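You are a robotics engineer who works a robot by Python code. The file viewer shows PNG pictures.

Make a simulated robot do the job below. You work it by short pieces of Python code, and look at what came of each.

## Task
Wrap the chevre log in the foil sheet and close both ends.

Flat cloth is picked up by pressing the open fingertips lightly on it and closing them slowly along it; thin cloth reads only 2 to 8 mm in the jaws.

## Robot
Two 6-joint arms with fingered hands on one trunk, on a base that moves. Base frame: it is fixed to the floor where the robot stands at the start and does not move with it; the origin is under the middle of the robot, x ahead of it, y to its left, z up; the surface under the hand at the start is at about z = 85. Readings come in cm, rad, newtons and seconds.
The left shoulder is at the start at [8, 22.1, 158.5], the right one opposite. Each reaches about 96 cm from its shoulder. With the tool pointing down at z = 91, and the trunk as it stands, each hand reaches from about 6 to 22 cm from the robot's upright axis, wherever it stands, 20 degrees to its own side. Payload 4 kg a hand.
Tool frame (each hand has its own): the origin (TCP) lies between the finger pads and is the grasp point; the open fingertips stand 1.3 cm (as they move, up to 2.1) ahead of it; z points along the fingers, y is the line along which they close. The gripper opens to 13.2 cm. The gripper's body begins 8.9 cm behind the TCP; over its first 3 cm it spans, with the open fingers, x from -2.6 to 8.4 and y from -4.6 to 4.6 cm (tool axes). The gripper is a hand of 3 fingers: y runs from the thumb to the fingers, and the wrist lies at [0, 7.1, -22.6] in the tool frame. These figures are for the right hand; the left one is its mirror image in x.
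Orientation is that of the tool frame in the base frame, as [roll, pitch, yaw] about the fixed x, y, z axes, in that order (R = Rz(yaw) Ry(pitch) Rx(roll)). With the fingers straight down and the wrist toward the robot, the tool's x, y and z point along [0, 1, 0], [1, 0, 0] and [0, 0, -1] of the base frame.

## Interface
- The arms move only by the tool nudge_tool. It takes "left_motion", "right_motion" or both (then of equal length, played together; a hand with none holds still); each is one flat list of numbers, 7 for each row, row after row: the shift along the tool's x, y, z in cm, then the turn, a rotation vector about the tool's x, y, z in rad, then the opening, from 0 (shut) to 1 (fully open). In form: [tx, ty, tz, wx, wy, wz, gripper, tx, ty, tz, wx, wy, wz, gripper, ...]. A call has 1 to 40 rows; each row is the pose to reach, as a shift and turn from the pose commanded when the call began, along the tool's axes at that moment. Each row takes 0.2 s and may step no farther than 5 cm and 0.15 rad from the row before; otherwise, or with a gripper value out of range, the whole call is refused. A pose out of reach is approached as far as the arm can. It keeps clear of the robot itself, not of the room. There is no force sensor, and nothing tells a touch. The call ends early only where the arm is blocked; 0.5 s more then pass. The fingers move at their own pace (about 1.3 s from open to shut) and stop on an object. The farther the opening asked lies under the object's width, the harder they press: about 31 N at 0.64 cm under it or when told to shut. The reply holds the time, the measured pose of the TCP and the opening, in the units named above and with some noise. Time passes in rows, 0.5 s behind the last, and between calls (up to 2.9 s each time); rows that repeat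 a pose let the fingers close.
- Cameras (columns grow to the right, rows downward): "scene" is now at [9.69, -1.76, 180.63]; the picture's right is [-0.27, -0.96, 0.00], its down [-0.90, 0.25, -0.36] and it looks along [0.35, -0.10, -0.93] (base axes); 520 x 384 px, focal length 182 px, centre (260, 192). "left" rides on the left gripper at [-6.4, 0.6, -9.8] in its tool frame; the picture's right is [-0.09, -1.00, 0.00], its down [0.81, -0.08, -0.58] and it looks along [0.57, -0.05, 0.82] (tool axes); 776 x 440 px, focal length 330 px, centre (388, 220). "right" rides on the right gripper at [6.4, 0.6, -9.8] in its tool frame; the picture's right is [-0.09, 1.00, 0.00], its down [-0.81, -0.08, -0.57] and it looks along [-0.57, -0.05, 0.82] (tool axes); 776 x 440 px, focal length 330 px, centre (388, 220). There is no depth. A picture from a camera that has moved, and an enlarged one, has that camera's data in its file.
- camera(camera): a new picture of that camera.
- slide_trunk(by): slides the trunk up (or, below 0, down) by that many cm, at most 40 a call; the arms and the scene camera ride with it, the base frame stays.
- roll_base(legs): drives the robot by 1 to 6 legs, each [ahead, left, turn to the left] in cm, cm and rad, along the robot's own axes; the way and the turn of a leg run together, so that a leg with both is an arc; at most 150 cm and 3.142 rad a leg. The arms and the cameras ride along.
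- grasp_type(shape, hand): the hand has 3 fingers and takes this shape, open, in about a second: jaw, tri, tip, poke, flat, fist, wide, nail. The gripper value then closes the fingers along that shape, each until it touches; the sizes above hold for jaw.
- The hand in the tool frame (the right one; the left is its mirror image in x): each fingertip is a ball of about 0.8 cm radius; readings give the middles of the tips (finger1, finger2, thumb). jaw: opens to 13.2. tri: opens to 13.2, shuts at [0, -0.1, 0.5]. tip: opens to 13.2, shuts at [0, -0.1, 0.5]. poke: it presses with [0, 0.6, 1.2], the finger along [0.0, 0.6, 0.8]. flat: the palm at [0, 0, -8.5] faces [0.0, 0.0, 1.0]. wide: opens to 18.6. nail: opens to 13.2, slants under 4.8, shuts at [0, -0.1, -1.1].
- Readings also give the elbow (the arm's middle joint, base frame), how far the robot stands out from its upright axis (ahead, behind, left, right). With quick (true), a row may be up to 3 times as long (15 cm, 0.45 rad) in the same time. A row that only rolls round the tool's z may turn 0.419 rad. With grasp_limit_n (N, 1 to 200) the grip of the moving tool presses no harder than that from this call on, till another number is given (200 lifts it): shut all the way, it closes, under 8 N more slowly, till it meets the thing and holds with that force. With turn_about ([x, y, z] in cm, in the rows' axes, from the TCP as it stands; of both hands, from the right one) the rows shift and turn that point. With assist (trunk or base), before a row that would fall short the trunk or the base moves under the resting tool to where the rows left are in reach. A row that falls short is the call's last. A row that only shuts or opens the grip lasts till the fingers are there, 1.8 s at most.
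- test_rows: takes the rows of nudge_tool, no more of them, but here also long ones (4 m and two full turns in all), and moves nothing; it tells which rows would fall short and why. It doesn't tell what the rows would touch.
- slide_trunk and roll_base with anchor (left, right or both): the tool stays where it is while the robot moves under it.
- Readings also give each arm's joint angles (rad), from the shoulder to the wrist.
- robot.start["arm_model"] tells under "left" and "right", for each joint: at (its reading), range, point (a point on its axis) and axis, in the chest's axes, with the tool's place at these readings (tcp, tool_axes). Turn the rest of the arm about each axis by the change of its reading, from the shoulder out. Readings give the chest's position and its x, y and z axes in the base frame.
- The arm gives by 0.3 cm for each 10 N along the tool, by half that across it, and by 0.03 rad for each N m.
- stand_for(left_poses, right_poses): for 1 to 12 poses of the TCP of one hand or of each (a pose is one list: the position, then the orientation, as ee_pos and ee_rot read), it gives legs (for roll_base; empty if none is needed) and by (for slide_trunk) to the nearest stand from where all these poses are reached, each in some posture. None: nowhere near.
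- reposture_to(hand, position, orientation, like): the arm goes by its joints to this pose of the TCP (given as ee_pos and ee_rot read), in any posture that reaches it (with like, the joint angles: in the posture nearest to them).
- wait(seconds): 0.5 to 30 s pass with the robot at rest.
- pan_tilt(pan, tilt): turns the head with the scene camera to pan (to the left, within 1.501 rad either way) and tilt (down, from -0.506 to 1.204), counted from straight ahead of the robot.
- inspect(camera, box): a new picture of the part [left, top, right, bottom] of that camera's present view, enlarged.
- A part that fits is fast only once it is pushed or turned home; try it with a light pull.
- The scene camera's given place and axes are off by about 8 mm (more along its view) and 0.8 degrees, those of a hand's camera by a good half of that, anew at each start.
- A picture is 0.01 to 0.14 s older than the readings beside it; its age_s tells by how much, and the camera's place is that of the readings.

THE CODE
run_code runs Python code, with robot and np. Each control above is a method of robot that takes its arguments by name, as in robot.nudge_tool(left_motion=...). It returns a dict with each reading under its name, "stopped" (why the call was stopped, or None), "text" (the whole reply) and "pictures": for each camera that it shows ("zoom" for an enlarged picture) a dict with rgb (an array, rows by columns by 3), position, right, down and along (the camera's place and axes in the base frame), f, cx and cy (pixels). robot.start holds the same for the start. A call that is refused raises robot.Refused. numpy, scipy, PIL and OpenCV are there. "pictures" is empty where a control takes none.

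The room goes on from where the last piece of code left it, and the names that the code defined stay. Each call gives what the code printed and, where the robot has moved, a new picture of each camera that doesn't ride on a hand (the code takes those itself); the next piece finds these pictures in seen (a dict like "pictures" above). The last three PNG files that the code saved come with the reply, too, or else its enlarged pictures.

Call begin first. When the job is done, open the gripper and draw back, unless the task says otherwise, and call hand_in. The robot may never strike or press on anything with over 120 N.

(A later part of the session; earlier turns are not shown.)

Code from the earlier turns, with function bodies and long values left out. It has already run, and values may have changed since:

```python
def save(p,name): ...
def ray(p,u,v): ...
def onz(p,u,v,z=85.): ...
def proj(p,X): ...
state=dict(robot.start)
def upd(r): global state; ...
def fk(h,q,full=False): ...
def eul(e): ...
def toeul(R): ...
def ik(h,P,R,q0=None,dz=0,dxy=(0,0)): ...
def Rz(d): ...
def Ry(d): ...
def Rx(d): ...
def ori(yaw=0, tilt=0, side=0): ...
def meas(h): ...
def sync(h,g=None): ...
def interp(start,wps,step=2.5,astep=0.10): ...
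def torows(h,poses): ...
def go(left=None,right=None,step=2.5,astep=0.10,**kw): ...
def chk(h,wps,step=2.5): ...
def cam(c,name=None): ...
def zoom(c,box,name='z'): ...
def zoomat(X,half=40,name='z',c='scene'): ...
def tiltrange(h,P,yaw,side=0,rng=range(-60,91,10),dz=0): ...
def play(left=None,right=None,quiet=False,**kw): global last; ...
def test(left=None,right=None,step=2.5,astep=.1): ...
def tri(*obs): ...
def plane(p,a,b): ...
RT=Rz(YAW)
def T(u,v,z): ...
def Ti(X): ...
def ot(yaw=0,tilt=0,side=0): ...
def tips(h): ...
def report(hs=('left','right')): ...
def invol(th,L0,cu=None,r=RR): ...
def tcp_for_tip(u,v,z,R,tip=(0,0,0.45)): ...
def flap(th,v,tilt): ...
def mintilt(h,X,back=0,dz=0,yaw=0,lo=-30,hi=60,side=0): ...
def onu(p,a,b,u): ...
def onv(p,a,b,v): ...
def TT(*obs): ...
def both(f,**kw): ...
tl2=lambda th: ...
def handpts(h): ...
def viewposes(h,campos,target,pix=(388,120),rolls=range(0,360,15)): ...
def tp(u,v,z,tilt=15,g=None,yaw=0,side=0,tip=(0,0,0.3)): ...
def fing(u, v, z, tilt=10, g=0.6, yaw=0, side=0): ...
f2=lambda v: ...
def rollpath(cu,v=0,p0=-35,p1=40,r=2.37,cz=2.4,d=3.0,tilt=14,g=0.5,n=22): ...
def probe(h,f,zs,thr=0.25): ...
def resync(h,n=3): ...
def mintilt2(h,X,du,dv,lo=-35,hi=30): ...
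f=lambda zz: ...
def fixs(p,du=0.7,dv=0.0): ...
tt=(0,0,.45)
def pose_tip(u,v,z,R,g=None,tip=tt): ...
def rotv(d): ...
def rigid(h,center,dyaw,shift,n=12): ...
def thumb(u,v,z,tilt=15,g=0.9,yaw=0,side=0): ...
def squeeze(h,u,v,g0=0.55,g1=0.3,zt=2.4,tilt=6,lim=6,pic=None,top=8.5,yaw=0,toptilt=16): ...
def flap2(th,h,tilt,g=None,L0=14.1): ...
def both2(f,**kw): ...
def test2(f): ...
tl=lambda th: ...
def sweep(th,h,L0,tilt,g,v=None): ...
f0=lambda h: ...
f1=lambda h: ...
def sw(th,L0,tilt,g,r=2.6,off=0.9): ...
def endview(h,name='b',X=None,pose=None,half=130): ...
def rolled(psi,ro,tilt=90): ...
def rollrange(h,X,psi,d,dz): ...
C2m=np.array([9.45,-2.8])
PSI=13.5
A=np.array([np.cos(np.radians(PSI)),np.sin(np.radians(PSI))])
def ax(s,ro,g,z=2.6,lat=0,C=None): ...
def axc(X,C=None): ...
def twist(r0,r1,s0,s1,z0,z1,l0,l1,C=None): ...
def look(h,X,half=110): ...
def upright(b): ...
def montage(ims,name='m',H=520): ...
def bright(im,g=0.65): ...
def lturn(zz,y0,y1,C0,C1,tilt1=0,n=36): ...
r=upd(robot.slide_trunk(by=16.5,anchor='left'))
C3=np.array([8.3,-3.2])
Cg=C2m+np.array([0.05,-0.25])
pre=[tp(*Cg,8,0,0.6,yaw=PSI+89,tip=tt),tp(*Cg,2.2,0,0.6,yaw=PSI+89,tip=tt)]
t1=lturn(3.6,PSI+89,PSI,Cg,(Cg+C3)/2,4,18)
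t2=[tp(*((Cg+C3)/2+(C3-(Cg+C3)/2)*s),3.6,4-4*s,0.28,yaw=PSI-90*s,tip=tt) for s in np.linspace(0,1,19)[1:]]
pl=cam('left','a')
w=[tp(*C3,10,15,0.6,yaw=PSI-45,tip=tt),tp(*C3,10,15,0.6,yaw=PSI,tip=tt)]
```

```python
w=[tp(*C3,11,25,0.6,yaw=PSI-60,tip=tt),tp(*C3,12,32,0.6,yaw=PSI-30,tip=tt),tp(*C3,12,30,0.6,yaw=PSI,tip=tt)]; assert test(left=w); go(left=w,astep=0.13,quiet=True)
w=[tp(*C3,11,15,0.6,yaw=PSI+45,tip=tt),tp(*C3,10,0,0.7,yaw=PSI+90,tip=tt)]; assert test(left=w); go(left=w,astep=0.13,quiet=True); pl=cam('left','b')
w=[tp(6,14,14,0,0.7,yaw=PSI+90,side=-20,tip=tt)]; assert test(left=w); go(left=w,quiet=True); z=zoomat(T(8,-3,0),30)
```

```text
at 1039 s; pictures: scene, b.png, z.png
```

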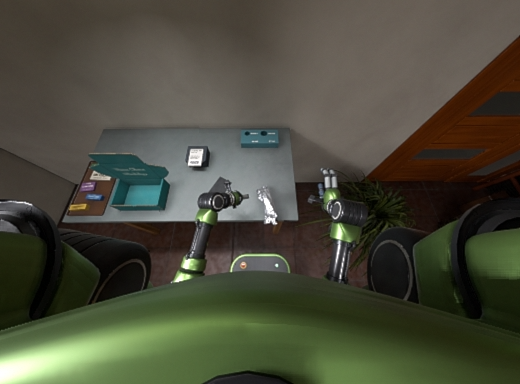

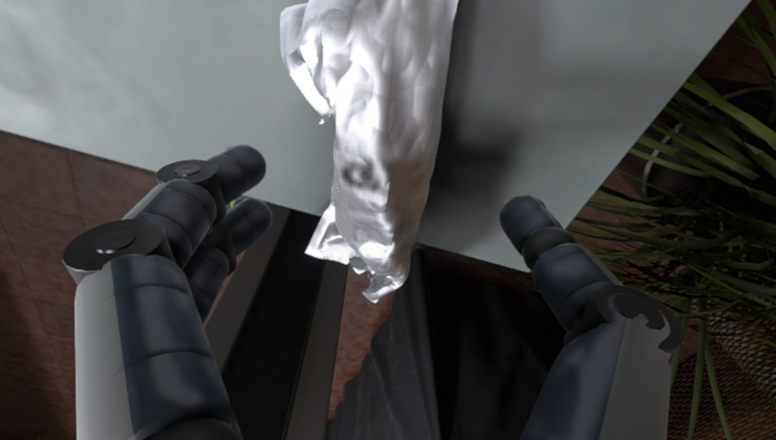

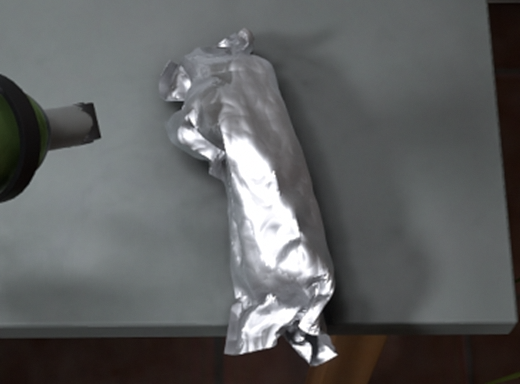

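```python
zf=fixs(z); e1,e2=Ti(onz(zf,298,290,87.6)),Ti(onz(zf,243,62,87.6)); print(e1,e2,(e1+e2)/2)
print([axc(Ti(onz(zf,*uv,87)),C3) for uv in [(168,135),(160,85),(225,352),(338,355),(245,30)]])
def sq2(h,s,lat,g0,g1,zt,lim=7,C=None,yaw=None,pic=None,tilt=0,top=8.5):
    C=C3 if C is None else C; yaw=PSI+90 if yaw is None else yaw
    p=C-A*s+lat*np.array([-A[1],A[0]]); p1=C-A*s
    w=[tp(*p,top,0,g0,yaw=yaw,tip=tt),tp(*p,zt,tilt,g0,yaw=yaw,tip=tt)]
    assert test(**{h:w}); go(**{h:w[:1]},quiet=True); go(**{h:w[1:]},step=0.8,quiet=True)
    go(**{h:[tp(*p1,zt,tilt,g1,yaw=yaw,tip=tt)+(8,),(None,None,None,4)]},grasp_limit_n=lim)
    im=cam(h,pic) if pic else None
    go(**{h:[(None,None,0.6,4),(None,None,0.6,1)]},quiet=True); go(**{h:[tp(*p1,top,0,0.6,yaw=yaw,tip=tt)]},step=1.0,quiet=True)
sq2('left',-3.8,1.0,0.72,0.28,1.9,pic='a')
sq2('left',-6.8,1.0,0.72,0.28,1.9,pic='b')
w=[tp(6,14,14,0,0.7,yaw=PSI+90,side=-20,tip=tt)]; assert test(left=w); go(left=w,quiet=True); z=zoomat(T(8,-3,0),30)
```

```text
[ 1.54 -4.68  2.6 ] [17.02 -1.55  2.6 ] [ 9.28 -3.11  2.6 ]
[array([-5.24,  5.49,  2.  ]), array([-8.81,  5.19,  2.  ]), array([9.47, 5.41, 2.  ]), array([11.28, -1.23,  2.  ]), array([-11.38,  -1.24,   2.  ])]
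left: T=[12.03 -2.25  2.35] err=[ 0.03  0.07 -0.  ] aerr=[-0.16 -0.22 -0.02] gap=4.55 tips=[[12.47, 1.06, 1.85], [10.17, 0.51, 1.83], [12.82, -5.4, 1.97]]
left: T=[14.91 -1.54  2.37] err=[-0.01  0.08  0.02] aerr=[-0.16 -0.22 -0.02] gap=4.57 tips=[[15.34, 1.87, 1.68], [12.98, 1.26, 1.79], [15.63, -4.68, 1.99]]
at 1062 s; pictures: scene, a.png, b.png, z.png
```

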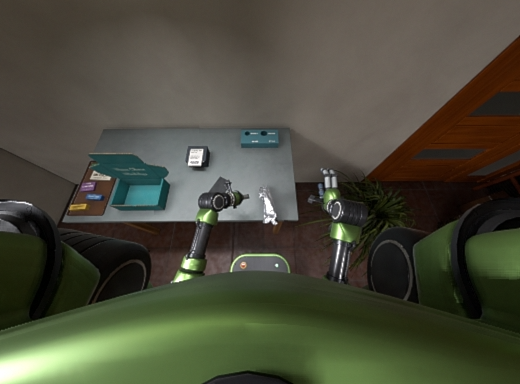

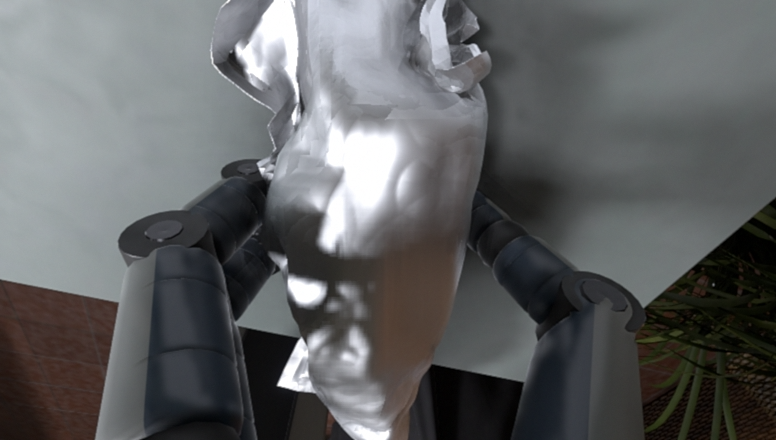

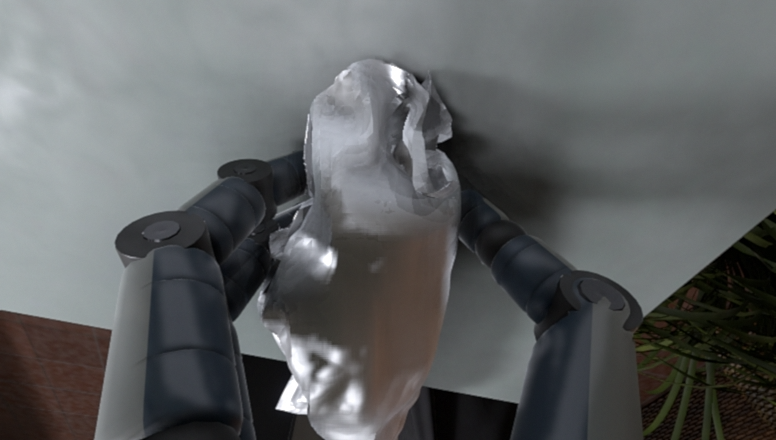

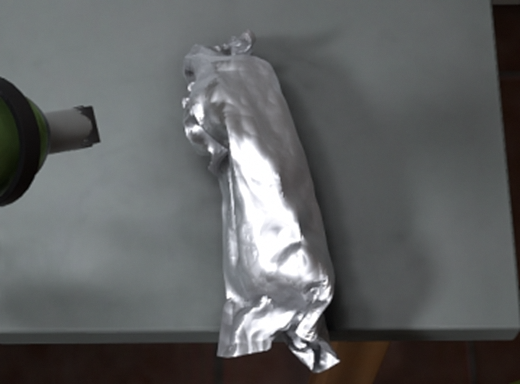

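```python
sq2('left',8.9,1.3,0.8,0.0,1.8,lim=15,pic='a')
w=[tp(6,14,14,0,0.7,yaw=PSI+90,side=-20,tip=tt)]; assert test(left=w); go(left=w,quiet=True); z=zoomat(T(8,-3,0),30)
```

```text
left: T=[-0.24 -5.18  2.09] err=[ 0.12  0.1  -0.16] aerr=[ 0.14 -0.44  0.09] gap=0.0 tips=[[0.76, -4.12, 1.38], [-1.44, -5.01, 1.53], [-0.02, -5.93, 1.6]]
at 1078 s; pictures: scene, a.png, z.png
```

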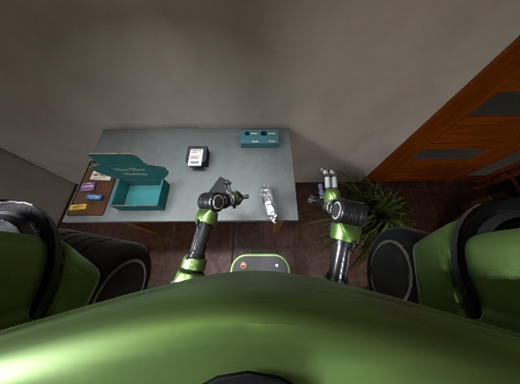

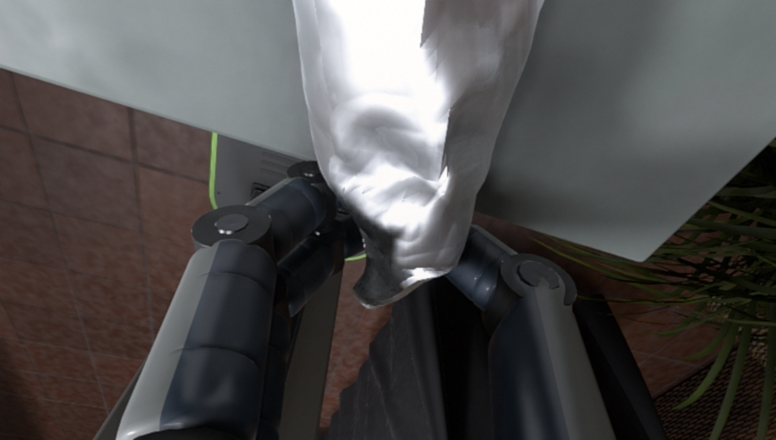

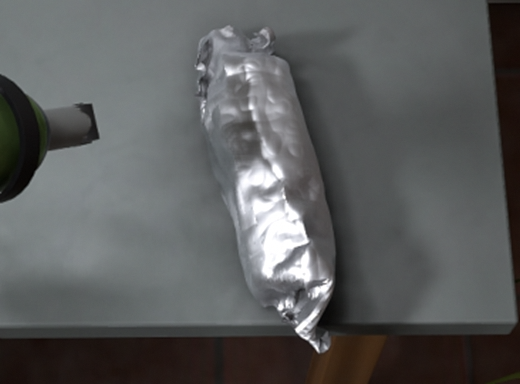

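```python
zf=fixs(z); e1,e2=Ti(onz(zf,290,285,87.6)),Ti(onz(zf,248,62,87.6)); print(e1,e2,(e1+e2)/2,np.degrees(np.arctan2(*(e2-e1)[1::-1])))
C4=np.array([9.1,-3.1]); PSI=11.0; A=np.array([np.cos(np.radians(PSI)),np.sin(np.radians(PSI))]); C2m=C4
w=[tp(*C4,9,0,0.6,yaw=PSI+90,tip=tt)]; assert test(left=w); go(left=w,quiet=True)
r=upd(robot.slide_trunk(by=-10,anchor='left')); print(r['stopped'])
r=upd(robot.roll_base(legs=[[-13,0,0]],anchor='left')); print(r['stopped'])
r=upd(robot.slide_trunk(by=-9.5,anchor='left')); print(r['stopped'])
resync('left',2); resync('right',2); report(); print(Ti(state['chest position']))
wr=[tp(-11,-16,9,80,0.5,yaw=8,tip=tt),ax(19,0,0.9,3)]
assert test(right=wr); go(right=wr,quiet=True)
ims=[]; Xe=T(*(C2m-A*8.5),2.6); prev=0
for ro in (-80,0,90):
    w=[ax(17,r_,0.9,3.0,0) for r_ in np.linspace(prev,ro,4)[1:]]
    assert test(right=w); go(right=w,astep=0.14,quiet=True); prev=ro
    ims.append(bright(upright(look('right',Xe,110))))
montage(ims,'a',440); z=zoomat(T(2,-5,2),26); pl=cam('left','b')
```

```text
[ 1.85 -4.2   2.6 ] [17.02 -1.88  2.6 ] [ 9.44 -3.04  2.6 ] 8.68782427255615
None
None
None
left: T=[ 9.07 -3.04  9.49] err=[ 0.    0.   -0.02] aerr=[-0. -0.  0.] gap=7.85 tips=[[9.28, 1.76, 9.02], [7.01, 1.39, 8.94], [10.11, -7.79, 9.05]]
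right: T=[ -5.53 -24.    13.16] err=[0. 0. 0.] aerr=[ 0. -0. -0.] gap=6.58 tips=[[-3.66, -22.79, 16.85], [-3.65, -25.22, 16.92], [-6.61, -23.94, 9.11]]
[-49.09   1.86  53.39]
at 1101 s; pictures: scene, a.png, z.png, b.png
```

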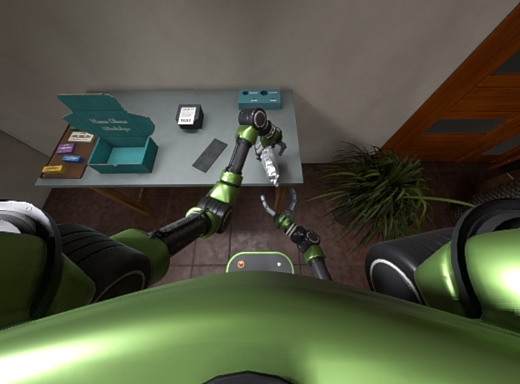

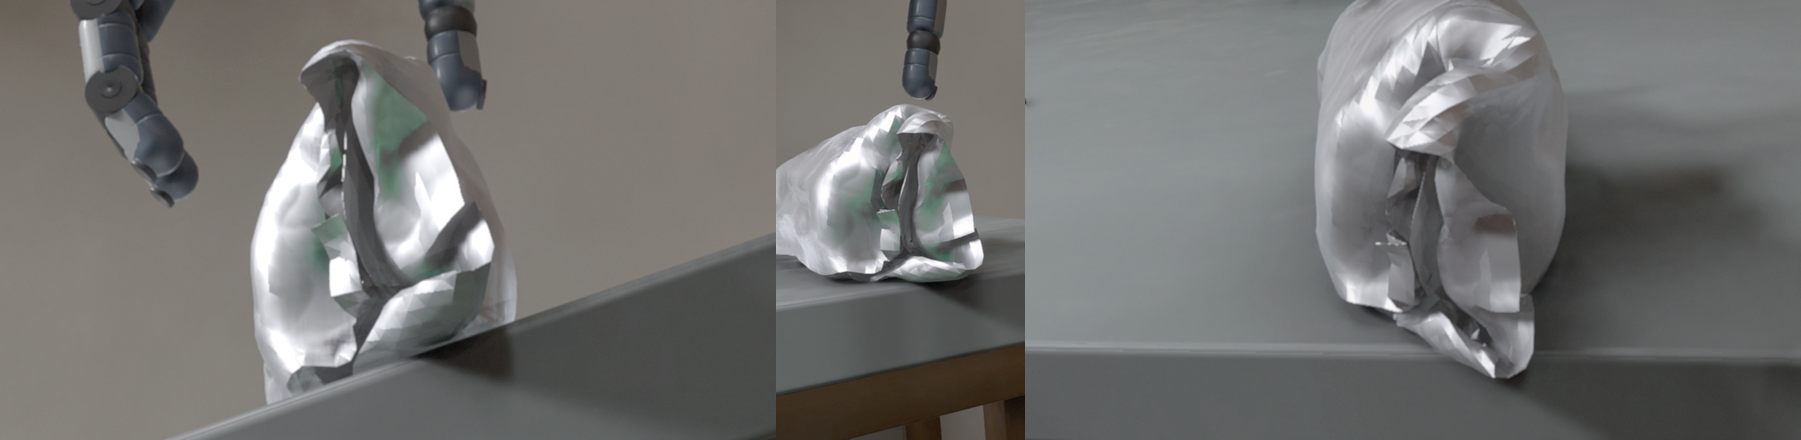

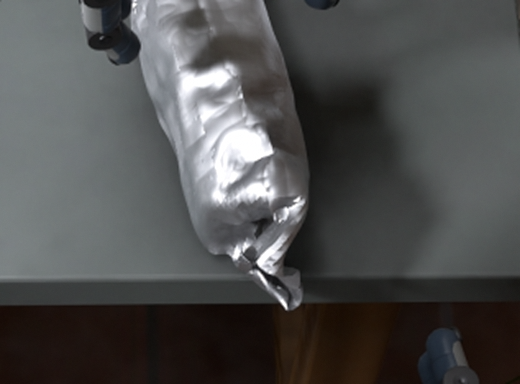

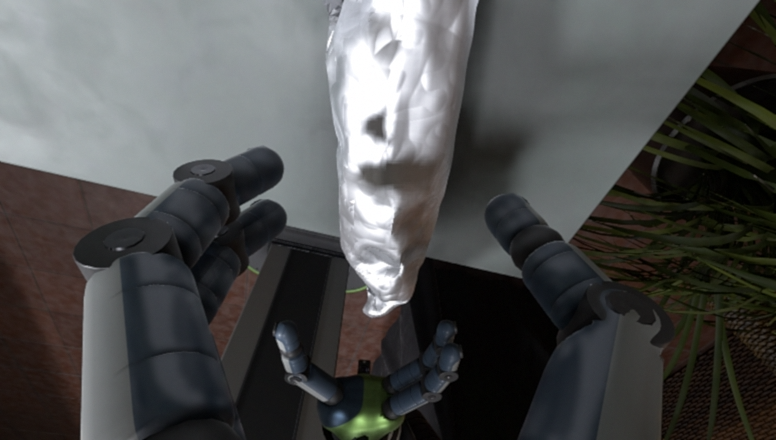

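```python
Cg=C4+np.array([0.1,-0.15])
w=[tp(*Cg,2.2,0,0.6,yaw=PSI+89,tip=tt)]; assert test(left=w); go(left=w,step=0.8,quiet=True)
go(left=[(None,None,0.28,5),(None,None,0.28,4)],grasp_limit_n=9)
C5=Cg-A*1.0
w=[tp(*Cg,3.5,0,0.28,yaw=PSI+89,tip=tt),tp(*C5,5.0,0,0.28,yaw=PSI+89,tip=tt)]; assert test(left=w); go(left=w,step=0.4)
C2m=C5
w=[ax(15,90,0.5,5.4,0)]; assert test(right=w); go(right=w)
pl=cam('left','a'); pr=cam('right','b'); z=zoomat(T(0,-5,5),26)
```

```text
left: T=[ 9.07 -3.09  2.72] err=[-0.13  0.16  0.07] aerr=[ 0.07  0.13 -0.13] gap=4.7 tips=[[9.62, 0.36, 2.29], [7.37, -0.1, 2.23], [9.62, -6.13, 2.33]]
left: T=[ 8.22 -3.3   5.34] err=[ 0.    0.14 -0.11] aerr=[0.06 0.19 0.04] gap=4.67 tips=[[8.75, 0.15, 4.91], [6.51, -0.31, 4.85], [8.78, -6.34, 4.95]]
right: T=[-7.01 -6.4   5.43] err=[-0.06 -0.01  0.03] aerr=[-0.24  0.13 -0.22] gap=7.13 tips=[[-5.73, -10.81, 6.73], [-5.77, -10.5, 4.23], [-7.43, -1.96, 5.42]]
at 1111 s; pictures: scene, a.png, b.png, z.png
```

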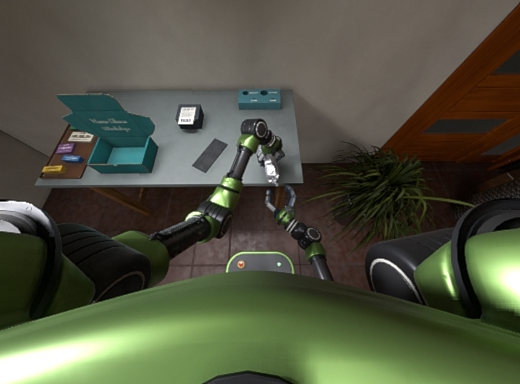

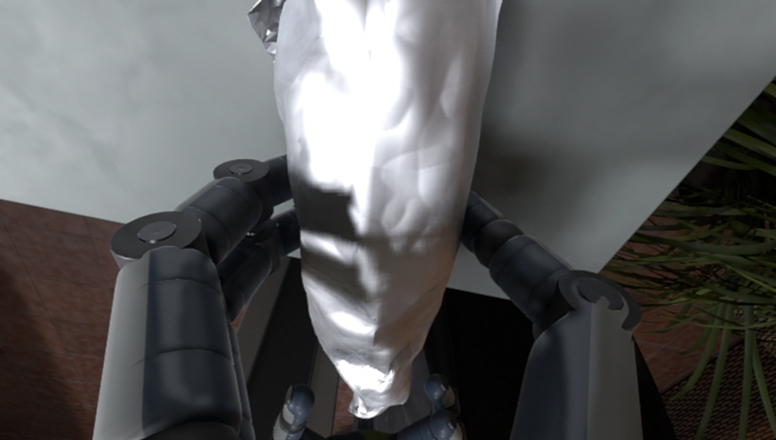

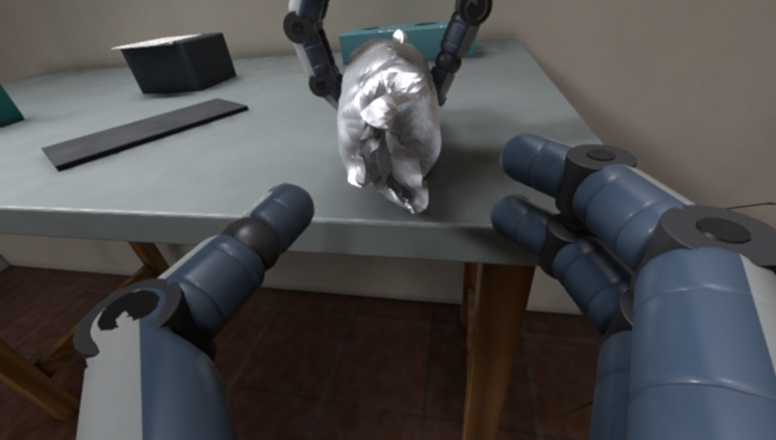

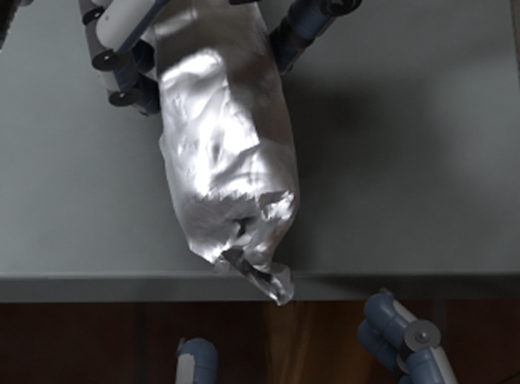

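```python
import inspect as _i
report()
cam('right','r.png'); cam('left','l.png'); cam('scene','s.png')
```

```text
left: T=[ 8.21 -3.27  5.33] err=[-0.01  0.17 -0.12] aerr=[0.06 0.19 0.04] gap=4.65 tips=[[8.74, 0.18, 4.9], [6.5, -0.28, 4.84], [8.77, -6.31, 4.94]]
right: T=[-7.01 -6.4   5.43] err=[-0.06 -0.01  0.03] aerr=[-0.24  0.13 -0.22] gap=7.13 tips=[[-5.73, -10.81, 6.73], [-5.77, -10.5, 4.23], [-7.43, -1.96, 5.42]]
at 1114 s; pictures: r.png.png, l.png.png, s.png.png
```

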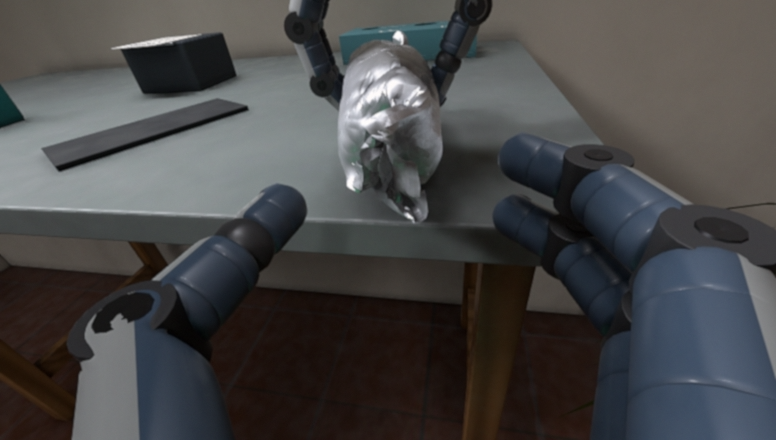

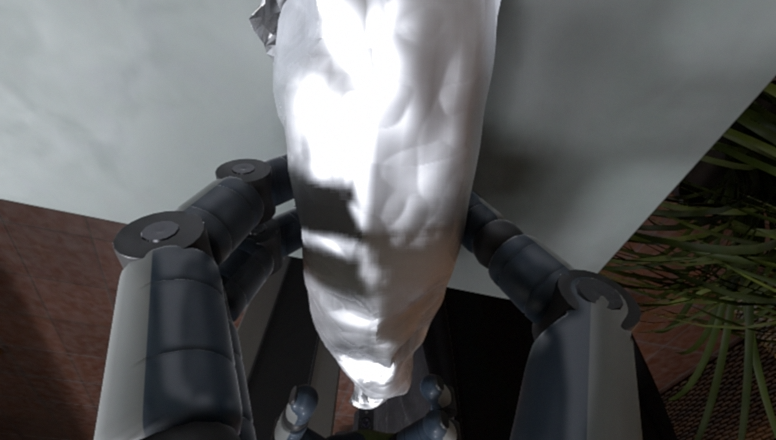

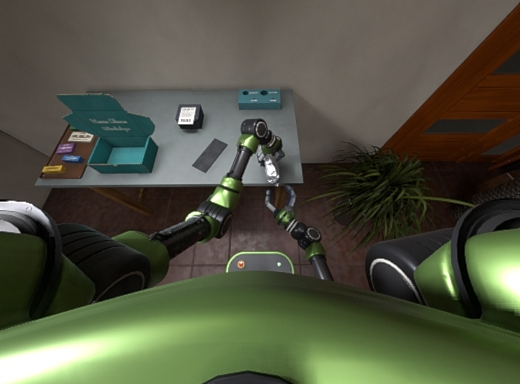

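```python
Xe=T(*(C2m-A*9),5.3)
b0=look('right',Xe,110)
w=[ax(12.5,90,0.45,5.3,-0.3),ax(9.8,90,0.45,5.3,-0.3)]
assert test(right=w)
go(right=w,step=1.0,quiet=True); report()
p=cam('right','r'); cam('left','l')
montage([upright(b0)],'m')
```

```text
left: T=[ 8.22 -3.27  5.33] err=[ 0.    0.17 -0.12] aerr=[0.06 0.19 0.04] gap=4.57 tips=[[8.82, 0.04, 4.83], [6.43, -0.34, 4.87], [8.75, -6.2, 4.85]]
right: T=[-1.64 -5.58  5.15] err=[ 0.14  0.11 -0.15] aerr=[-0.24  0.13 -0.22] gap=5.9 tips=[[-0.48, -9.21, 6.42], [-0.35, -9.19, 3.97], [-2.02, -1.7, 5.1]]
at 1119 s; pictures: scene, r.png, l.png, m.png
```

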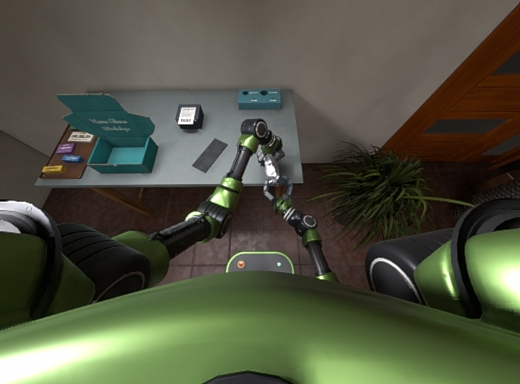

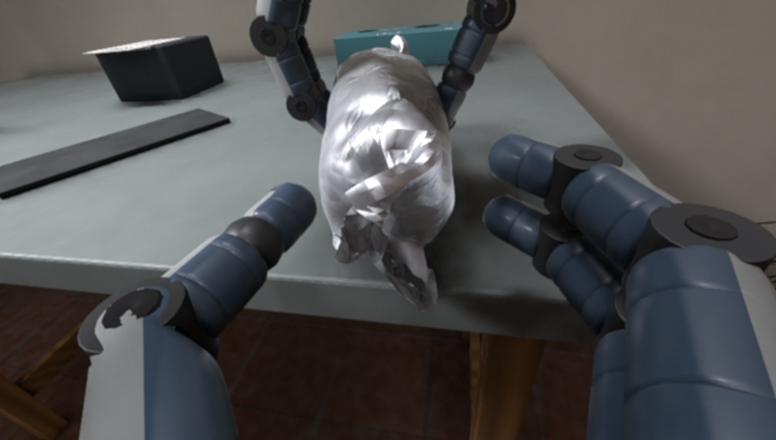

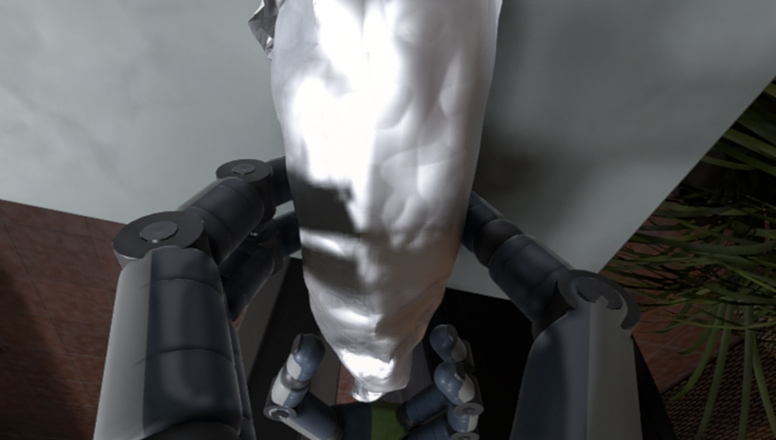

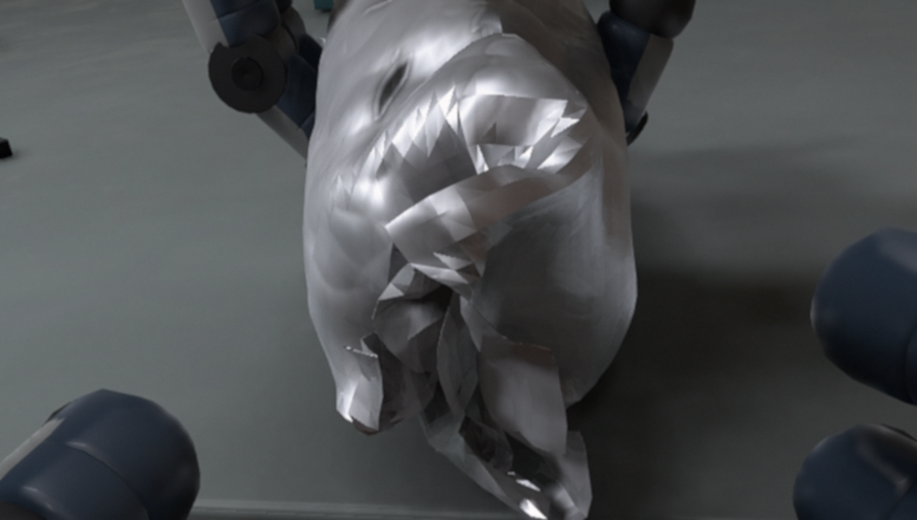

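```python
w=[ax(9.0,90,0.45,5.3,-0.1)]
go(right=w,step=0.8,quiet=True)
go(right=[(None,None,0.2,4),(None,None,0.0,6)],grasp_limit_n=25); report()
p=cam('right','r'); cam('left','l')
montage([upright(look('right',Xe,130))],'m')
```

```text
right: T=[-0.89 -5.37  5.2 ] err=[ 0.15 -0.02 -0.1 ] aerr=[-0.27  0.19 -0.22] gap=0.81 tips=[[-0.53, -5.91, 6.4], [-0.48, -5.91, 4.07], [-0.96, -5.0, 5.18]]
left: T=[ 8.19 -3.35  5.47] err=[-0.03  0.09  0.02] aerr=[ 0.06  0.19 -0.07] gap=3.46 tips=[[8.95, -0.75, 5.12], [6.55, -1.17, 5.08], [8.56, -5.43, 5.3]]
right: T=[-0.89 -5.37  5.2 ] err=[ 0.15 -0.02 -0.1 ] aerr=[-0.27  0.19 -0.22] gap=0.81 tips=[[-0.53, -5.91, 6.4], [-0.48, -5.91, 4.07], [-0.96, -5.0, 5.18]]
at 1124 s; pictures: scene, r.png, l.png, m.png
```

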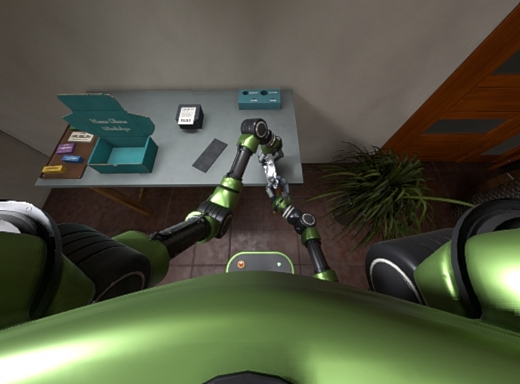

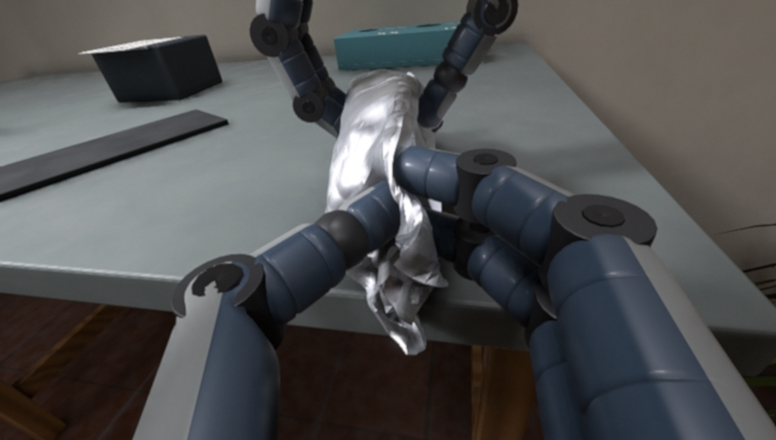

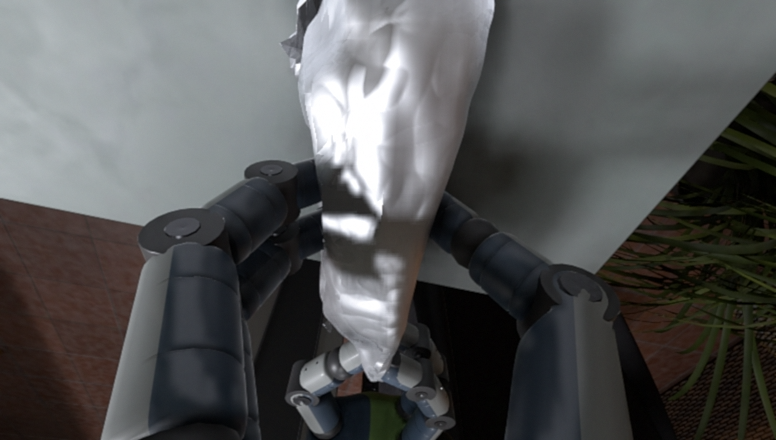

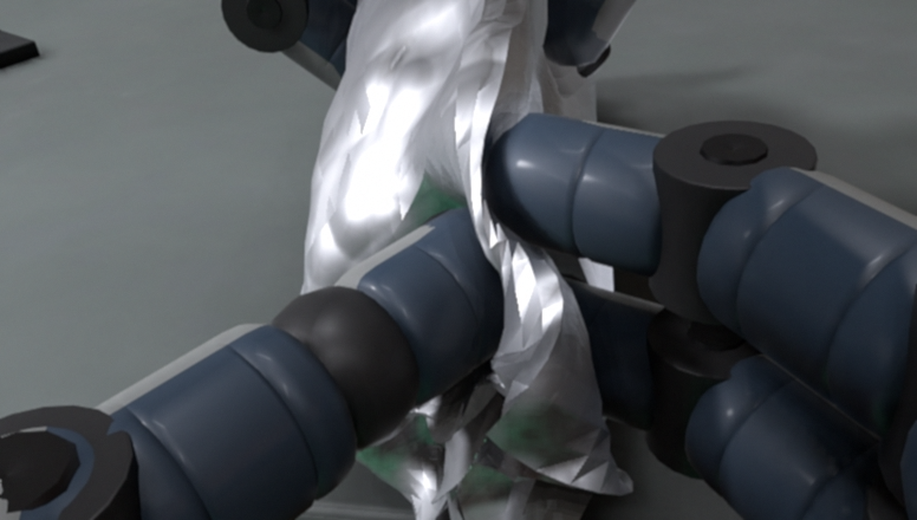

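```python
report()
zoomat(T(8,-3,3),36,'z')
b=robot.inspect(camera='right',box=[250,20,530,180])['pictures']['zoom']; save(b,'zr.png')
b=robot.inspect(camera='left',box=[170,0,650,272])['pictures']['zoom']; save(b,'zl.png')
```

```text
left: T=[ 8.19 -3.35  5.47] err=[-0.03  0.09  0.02] aerr=[ 0.06  0.19 -0.07] gap=3.46 tips=[[8.95, -0.75, 5.12], [6.55, -1.17, 5.08], [8.56, -5.43, 5.3]]
right: T=[-0.89 -5.37  5.2 ] err=[ 0.15 -0.02 -0.1 ] aerr=[-0.27  0.19 -0.22] gap=0.81 tips=[[-0.53, -5.91, 6.4], [-0.48, -5.91, 4.07], [-0.96, -5.0, 5.18]]
at 1124 s; pictures: z.png, zr.png, zl.png
```

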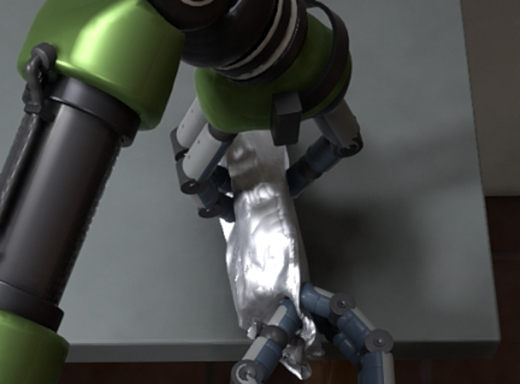

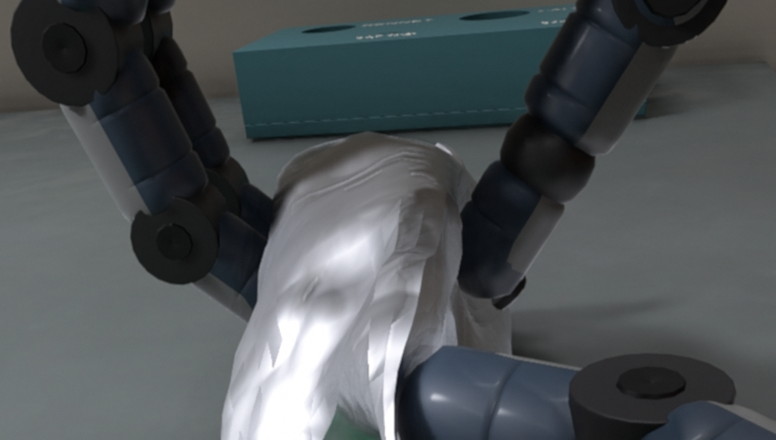

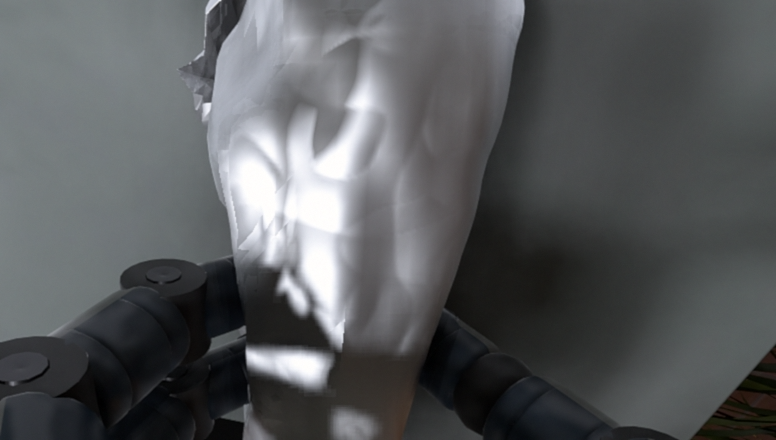

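```python
p=robot.camera(camera='right')['pictures']['right']
for s in (7,3,0,-3,-7):
    print(s,[ (z,np.round(proj(p,T(*(C2m-A*s),z)))) for z in (0,2.2,4.5,5.5,6.5,7.5)])
print(robot.wait(seconds=0.5)['text'])
p=robot.camera(camera='left')['pictures']['left']
for s in (7,3,0,-3,-5):
    print(s,[ (z,np.round(proj(p,T(*(C2m-A*s+2.3*np.array([-A[1],A[0]])),z))),np.round(proj(p,T(*(C2m-A*s-2.3*np.array([-A[1],A[0]])),z)))) for z in (2.2,3.5,5.2)])
b=robot.inspect(camera='right',box=[290,130,510,370])['pictures']['zoom']; save(b,'zr.png')
```

```text
7 [(0, array([395., 268.])), (2.2, array([391., 234.])), (4.5, array([386., 191.])), (5.5, array([384., 170.])), (6.5, array([382., 147.])), (7.5, array([379., 122.]))]
3 [(0, array([393., 222.])), (2.2, array([390., 190.])), (4.5, array([386., 153.])), (5.5, array([385., 135.])), (6.5, array([383., 115.])), (7.5, array([381.,  94.]))]
0 [(0, array([393., 196.])), (2.2, array([390., 167.])), (4.5, array([386., 132.])), (5.5, array([385., 116.])), (6.5, array([383.,  98.])), (7.5, array([381.,  79.]))]
-3 [(0, array([392., 175.])), (2.2, array([389., 148.])), (4.5, array([386., 116.])), (5.5, array([385., 101.])), (6.5, array([384.,  85.])), (7.5, array([382.,  68.]))]
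-7 [(0, array([391., 153.])), (2.2, array([389., 128.])), (4.5, array([386.,  99.])), (5.5, array([385.,  86.])), (6.5, array([384.,  72.])), (7.5, array([383.,  57.]))]
t: 1124.9
left_ee_pos: [37.16, -16.39, 90.44]
left_ee_rot: [3.141, -0.003, -2.908]
left_finger_gap: 2.9
left_shape: jaw
left_fingertips: [[-1.14, 2.1, 0.47], [1.19, 2.3, 0.51], [0.03, -2.13, 0.31]]
left_joint angles: [-0.398, 0.417, 0.0, 1.484, 0.572, -1.489, 2.222]
left_elbow: [3.72, 1.77, 105.66]
right_ee_pos: [28.25, -18.96, 90.21]
right_ee_rot: [2.368, -1.565, 1.021]
right_finger_gap: 0.81
right_shape: jaw
right_fingertips: [[1.2, 0.61, 0.25], [-1.13, 0.61, 0.31], [-0.02, -0.37, 0.0]]
right_joint angles: [-0.185, -0.431, 0.0, 1.744, 1.855, -0.744, -0.384]
right_elbow: [-23.19, -38.98, 102.69]
trunk travel left (down, up): [-63.7, 20.3]
robot x, y, heading: [-20.55, -14.65, 0.053]
stands out: [66.4, 29.0, 31.4, 30.5]
chest position: [-20.3, -14.59, 138.39]
chest axes: [[0.9985, 0.0549, -0.0018], [-0.0549, 0.9985, 0.0005], [0.0018, -0.0004, 1.0]]
head pan, tilt: [0.002, 1.15]
7 [(2.2, array([340., 277.]), array([422., 281.])), (3.5, array([336., 295.]), array([424., 299.])), (5.2, array([332., 322.]), array([427., 326.]))]
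3 [(2.2, array([339., 218.]), array([433., 224.])), (3.5, array([335., 234.]), array([436., 241.])), (5.2, array([330., 260.]), array([441., 266.]))]
0 [(2.2, array([338., 161.]), array([443., 169.])), (3.5, array([334., 176.]), array([447., 183.])), (5.2, array([327., 198.]), array([454., 206.]))]
-3 [(2.2, array([337.,  89.]), array([457.,  99.])), (3.5, array([332.,  99.]), array([463., 109.])), (5.2, array([324., 114.]), array([473., 125.]))]
-5 [(2.2, array([336.,  29.]), array([468.,  40.])), (3.5, array([331.,  33.]), array([476.,  46.])), (5.2, array([322.,  40.]), array([489.,  55.]))]
at 1125 s; pictures: scene, zr.png
```

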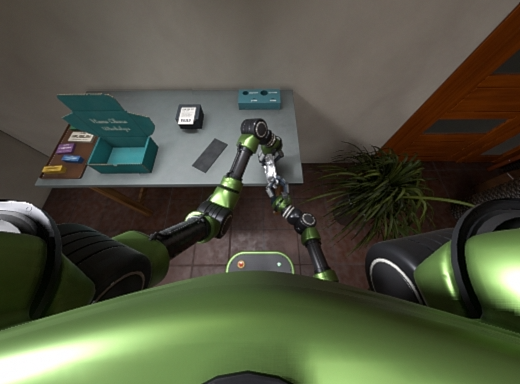

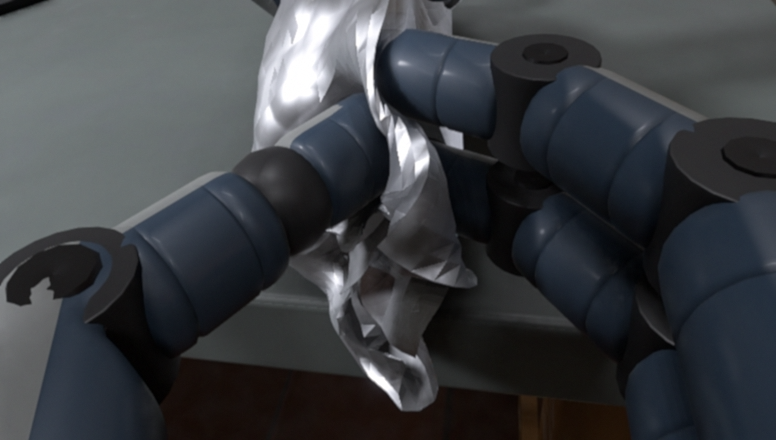

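```python
b=robot.inspect(camera='right',box=[360,95,490,169])['pictures']['zoom']; save(b,'z1.png')
b=robot.inspect(camera='right',box=[360,160,490,234])['pictures']['zoom']; save(b,'z2.png')
zoomat(T(7,-3,3),22,'z')
```

```text
at 1125 s; pictures: z1.png, z2.png, z.png
```

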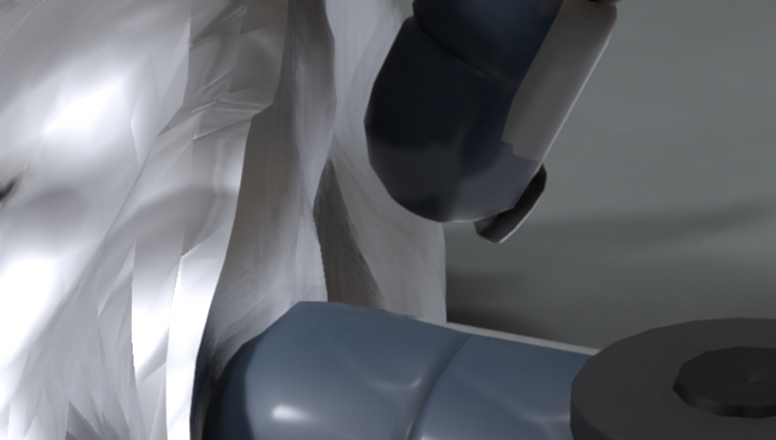

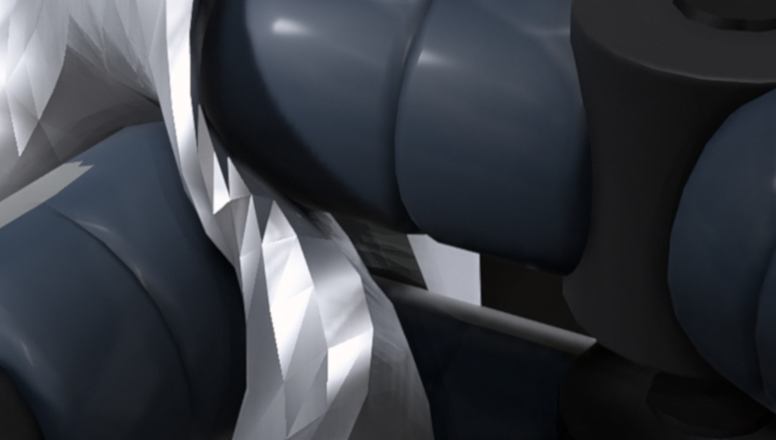

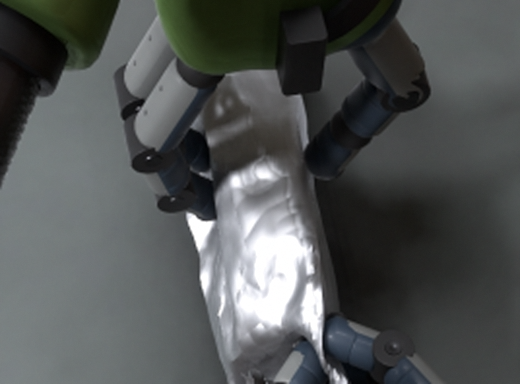

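```python
go(left=[(None,None,0.42,4),(None,None,0.55,3)],quiet=True)
cam('right','r0')
go(left=[tp(*C5,7.5,0,0.55,yaw=PSI+89,tip=tt)],step=0.8,quiet=True)
cam('right','r1')
go(left=[tp(*C5,12,0,0.6,yaw=PSI+89,tip=tt)],step=1.2)
cam('right','r'); cam('left','l')
```

```text
left: T=[ 8.12 -3.35 12.41] err=[-0.1   0.09 -0.04] aerr=[ 0.11  0.25 -0.13] gap=7.73 tips=[[8.46, 1.49, 11.93], [6.09, 1.14, 11.87], [8.97, -8.09, 12.03]]
at 1131 s; pictures: scene, r1.png, r.png, l.png
```

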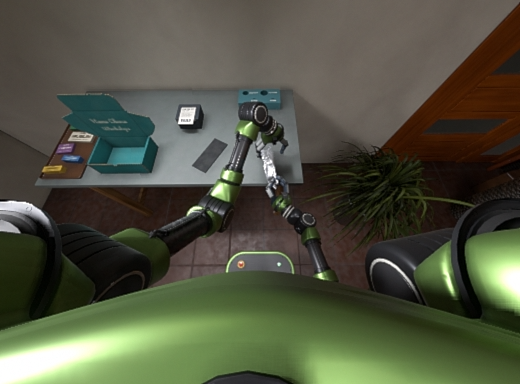

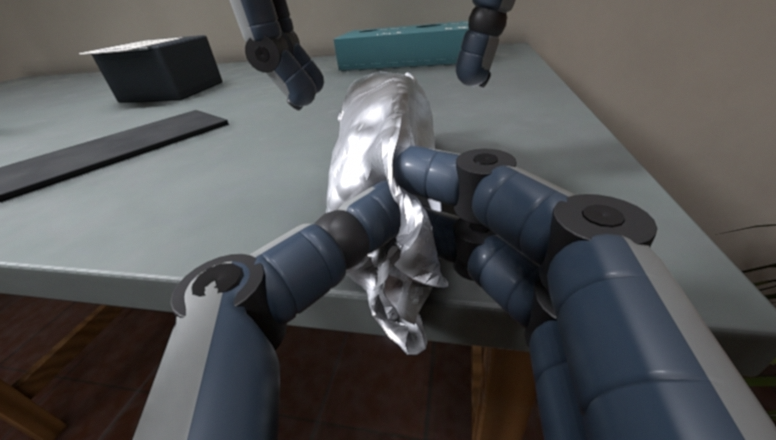

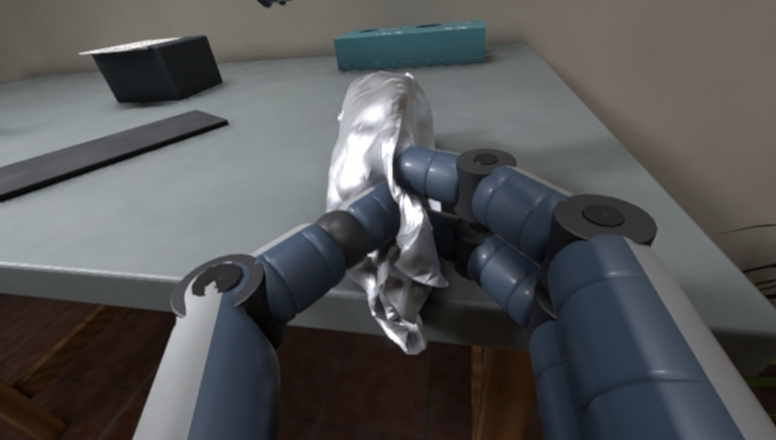

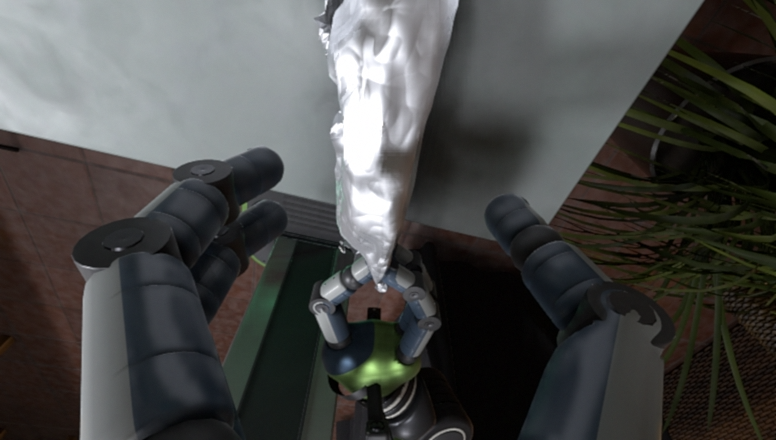

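```python
def campose(h,P,R):
    c=np.array([-6.4 if h=='left' else 6.4,0.6,-9.8]); a=np.array([0.57 if h=='left' else -0.57,-0.05,0.82])
    return np.round(Ti(P+R@c),1), np.round(RT.T@R@a,2)
for yaw,tilt,side in [(100,-40,0),(100,-60,0),(120,-50,0),(140,-50,0),(80,-50,0),(140,-30,-20),(60,-50,0)]:
    w=[tp(9,3,13,0,0.7,yaw=100,tip=tt),tp(10,9,8,tilt,0.7,yaw=yaw,side=side,tip=tt)]
    print(yaw,tilt,side,campose('left',*w[-1][:2]),test(left=w))
```

```text
100 -40 0 (array([15.1, 17.1, 15.5]), array([-0.46, -0.66, -0.6 ])) True
100 -60 0 (array([14.7, 19.1, 12.6]), array([-0.43, -0.82, -0.37])) True
120 -50 0 (array([11.4, 19.3, 14.1]), array([-0.16, -0.86, -0.49])) True
140 -50 0 (array([ 7.8, 19.2, 14.1]), array([ 0.14, -0.86, -0.49])) True
80 -50 0 (array([17.7, 16. , 14.1]), array([-0.68, -0.55, -0.49])) True
140 -30 -20 (array([ 7.7, 15. , 18.2]), array([ 0.15, -0.52, -0.84])) True
left hand would fall short: row 14, 15 (row 14: joint 5 at its end (1 is at the shoulder); short by 0.8 cm and 0.105 rad; the last pose is in reach with the trunk moved by -40.0 cm; with assist the robot looks for a place from which the rows are in reach)
left fingertips at the last pose, as now bent (base frame): [[40.6, -1.8, 89.3], [38.5, -0.7, 89.3], [36.8, -6.6, 96.7]]
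60 -50 0 (array([19.7, 12.9, 14.1]), array([-0.82, -0.29, -0.49])) False
at 1131 s; pictures: scene
```

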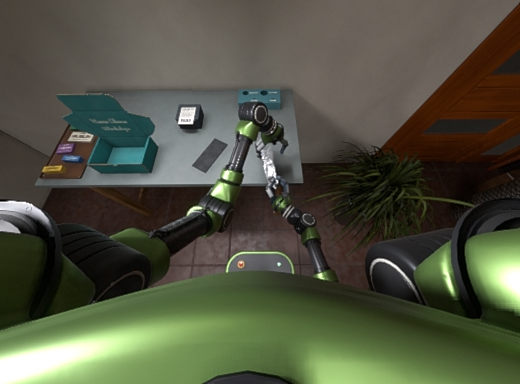

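```python
w=[tp(9,3,13,0,0.7,yaw=100,tip=tt),tp(10,9,11,-35,0.7,yaw=115,tip=tt),tp(11,8,6.5,-62,0.6,yaw=118,tip=tt)]
print(campose('left',*w[-1][:2]))
assert test(left=w); go(left=w)
p=cam('left','l'); b=look('left',T(8,-3,3),190); montage([upright(b)],'m',700)
```

```text
(array([12.3, 19.2, 10.8]), array([-0.15, -0.93, -0.34]))
left: T=[10.68  8.5   6.61] err=[-0.13  0.15 -0.1 ] aerr=[ 0.2   0.17 -0.2 ] gap=7.78 tips=[[10.87, 10.67, 2.14], [8.78, 9.49, 2.14], [11.93, 6.21, 10.68]]
at 1134 s; pictures: scene, l.png, m.png
```

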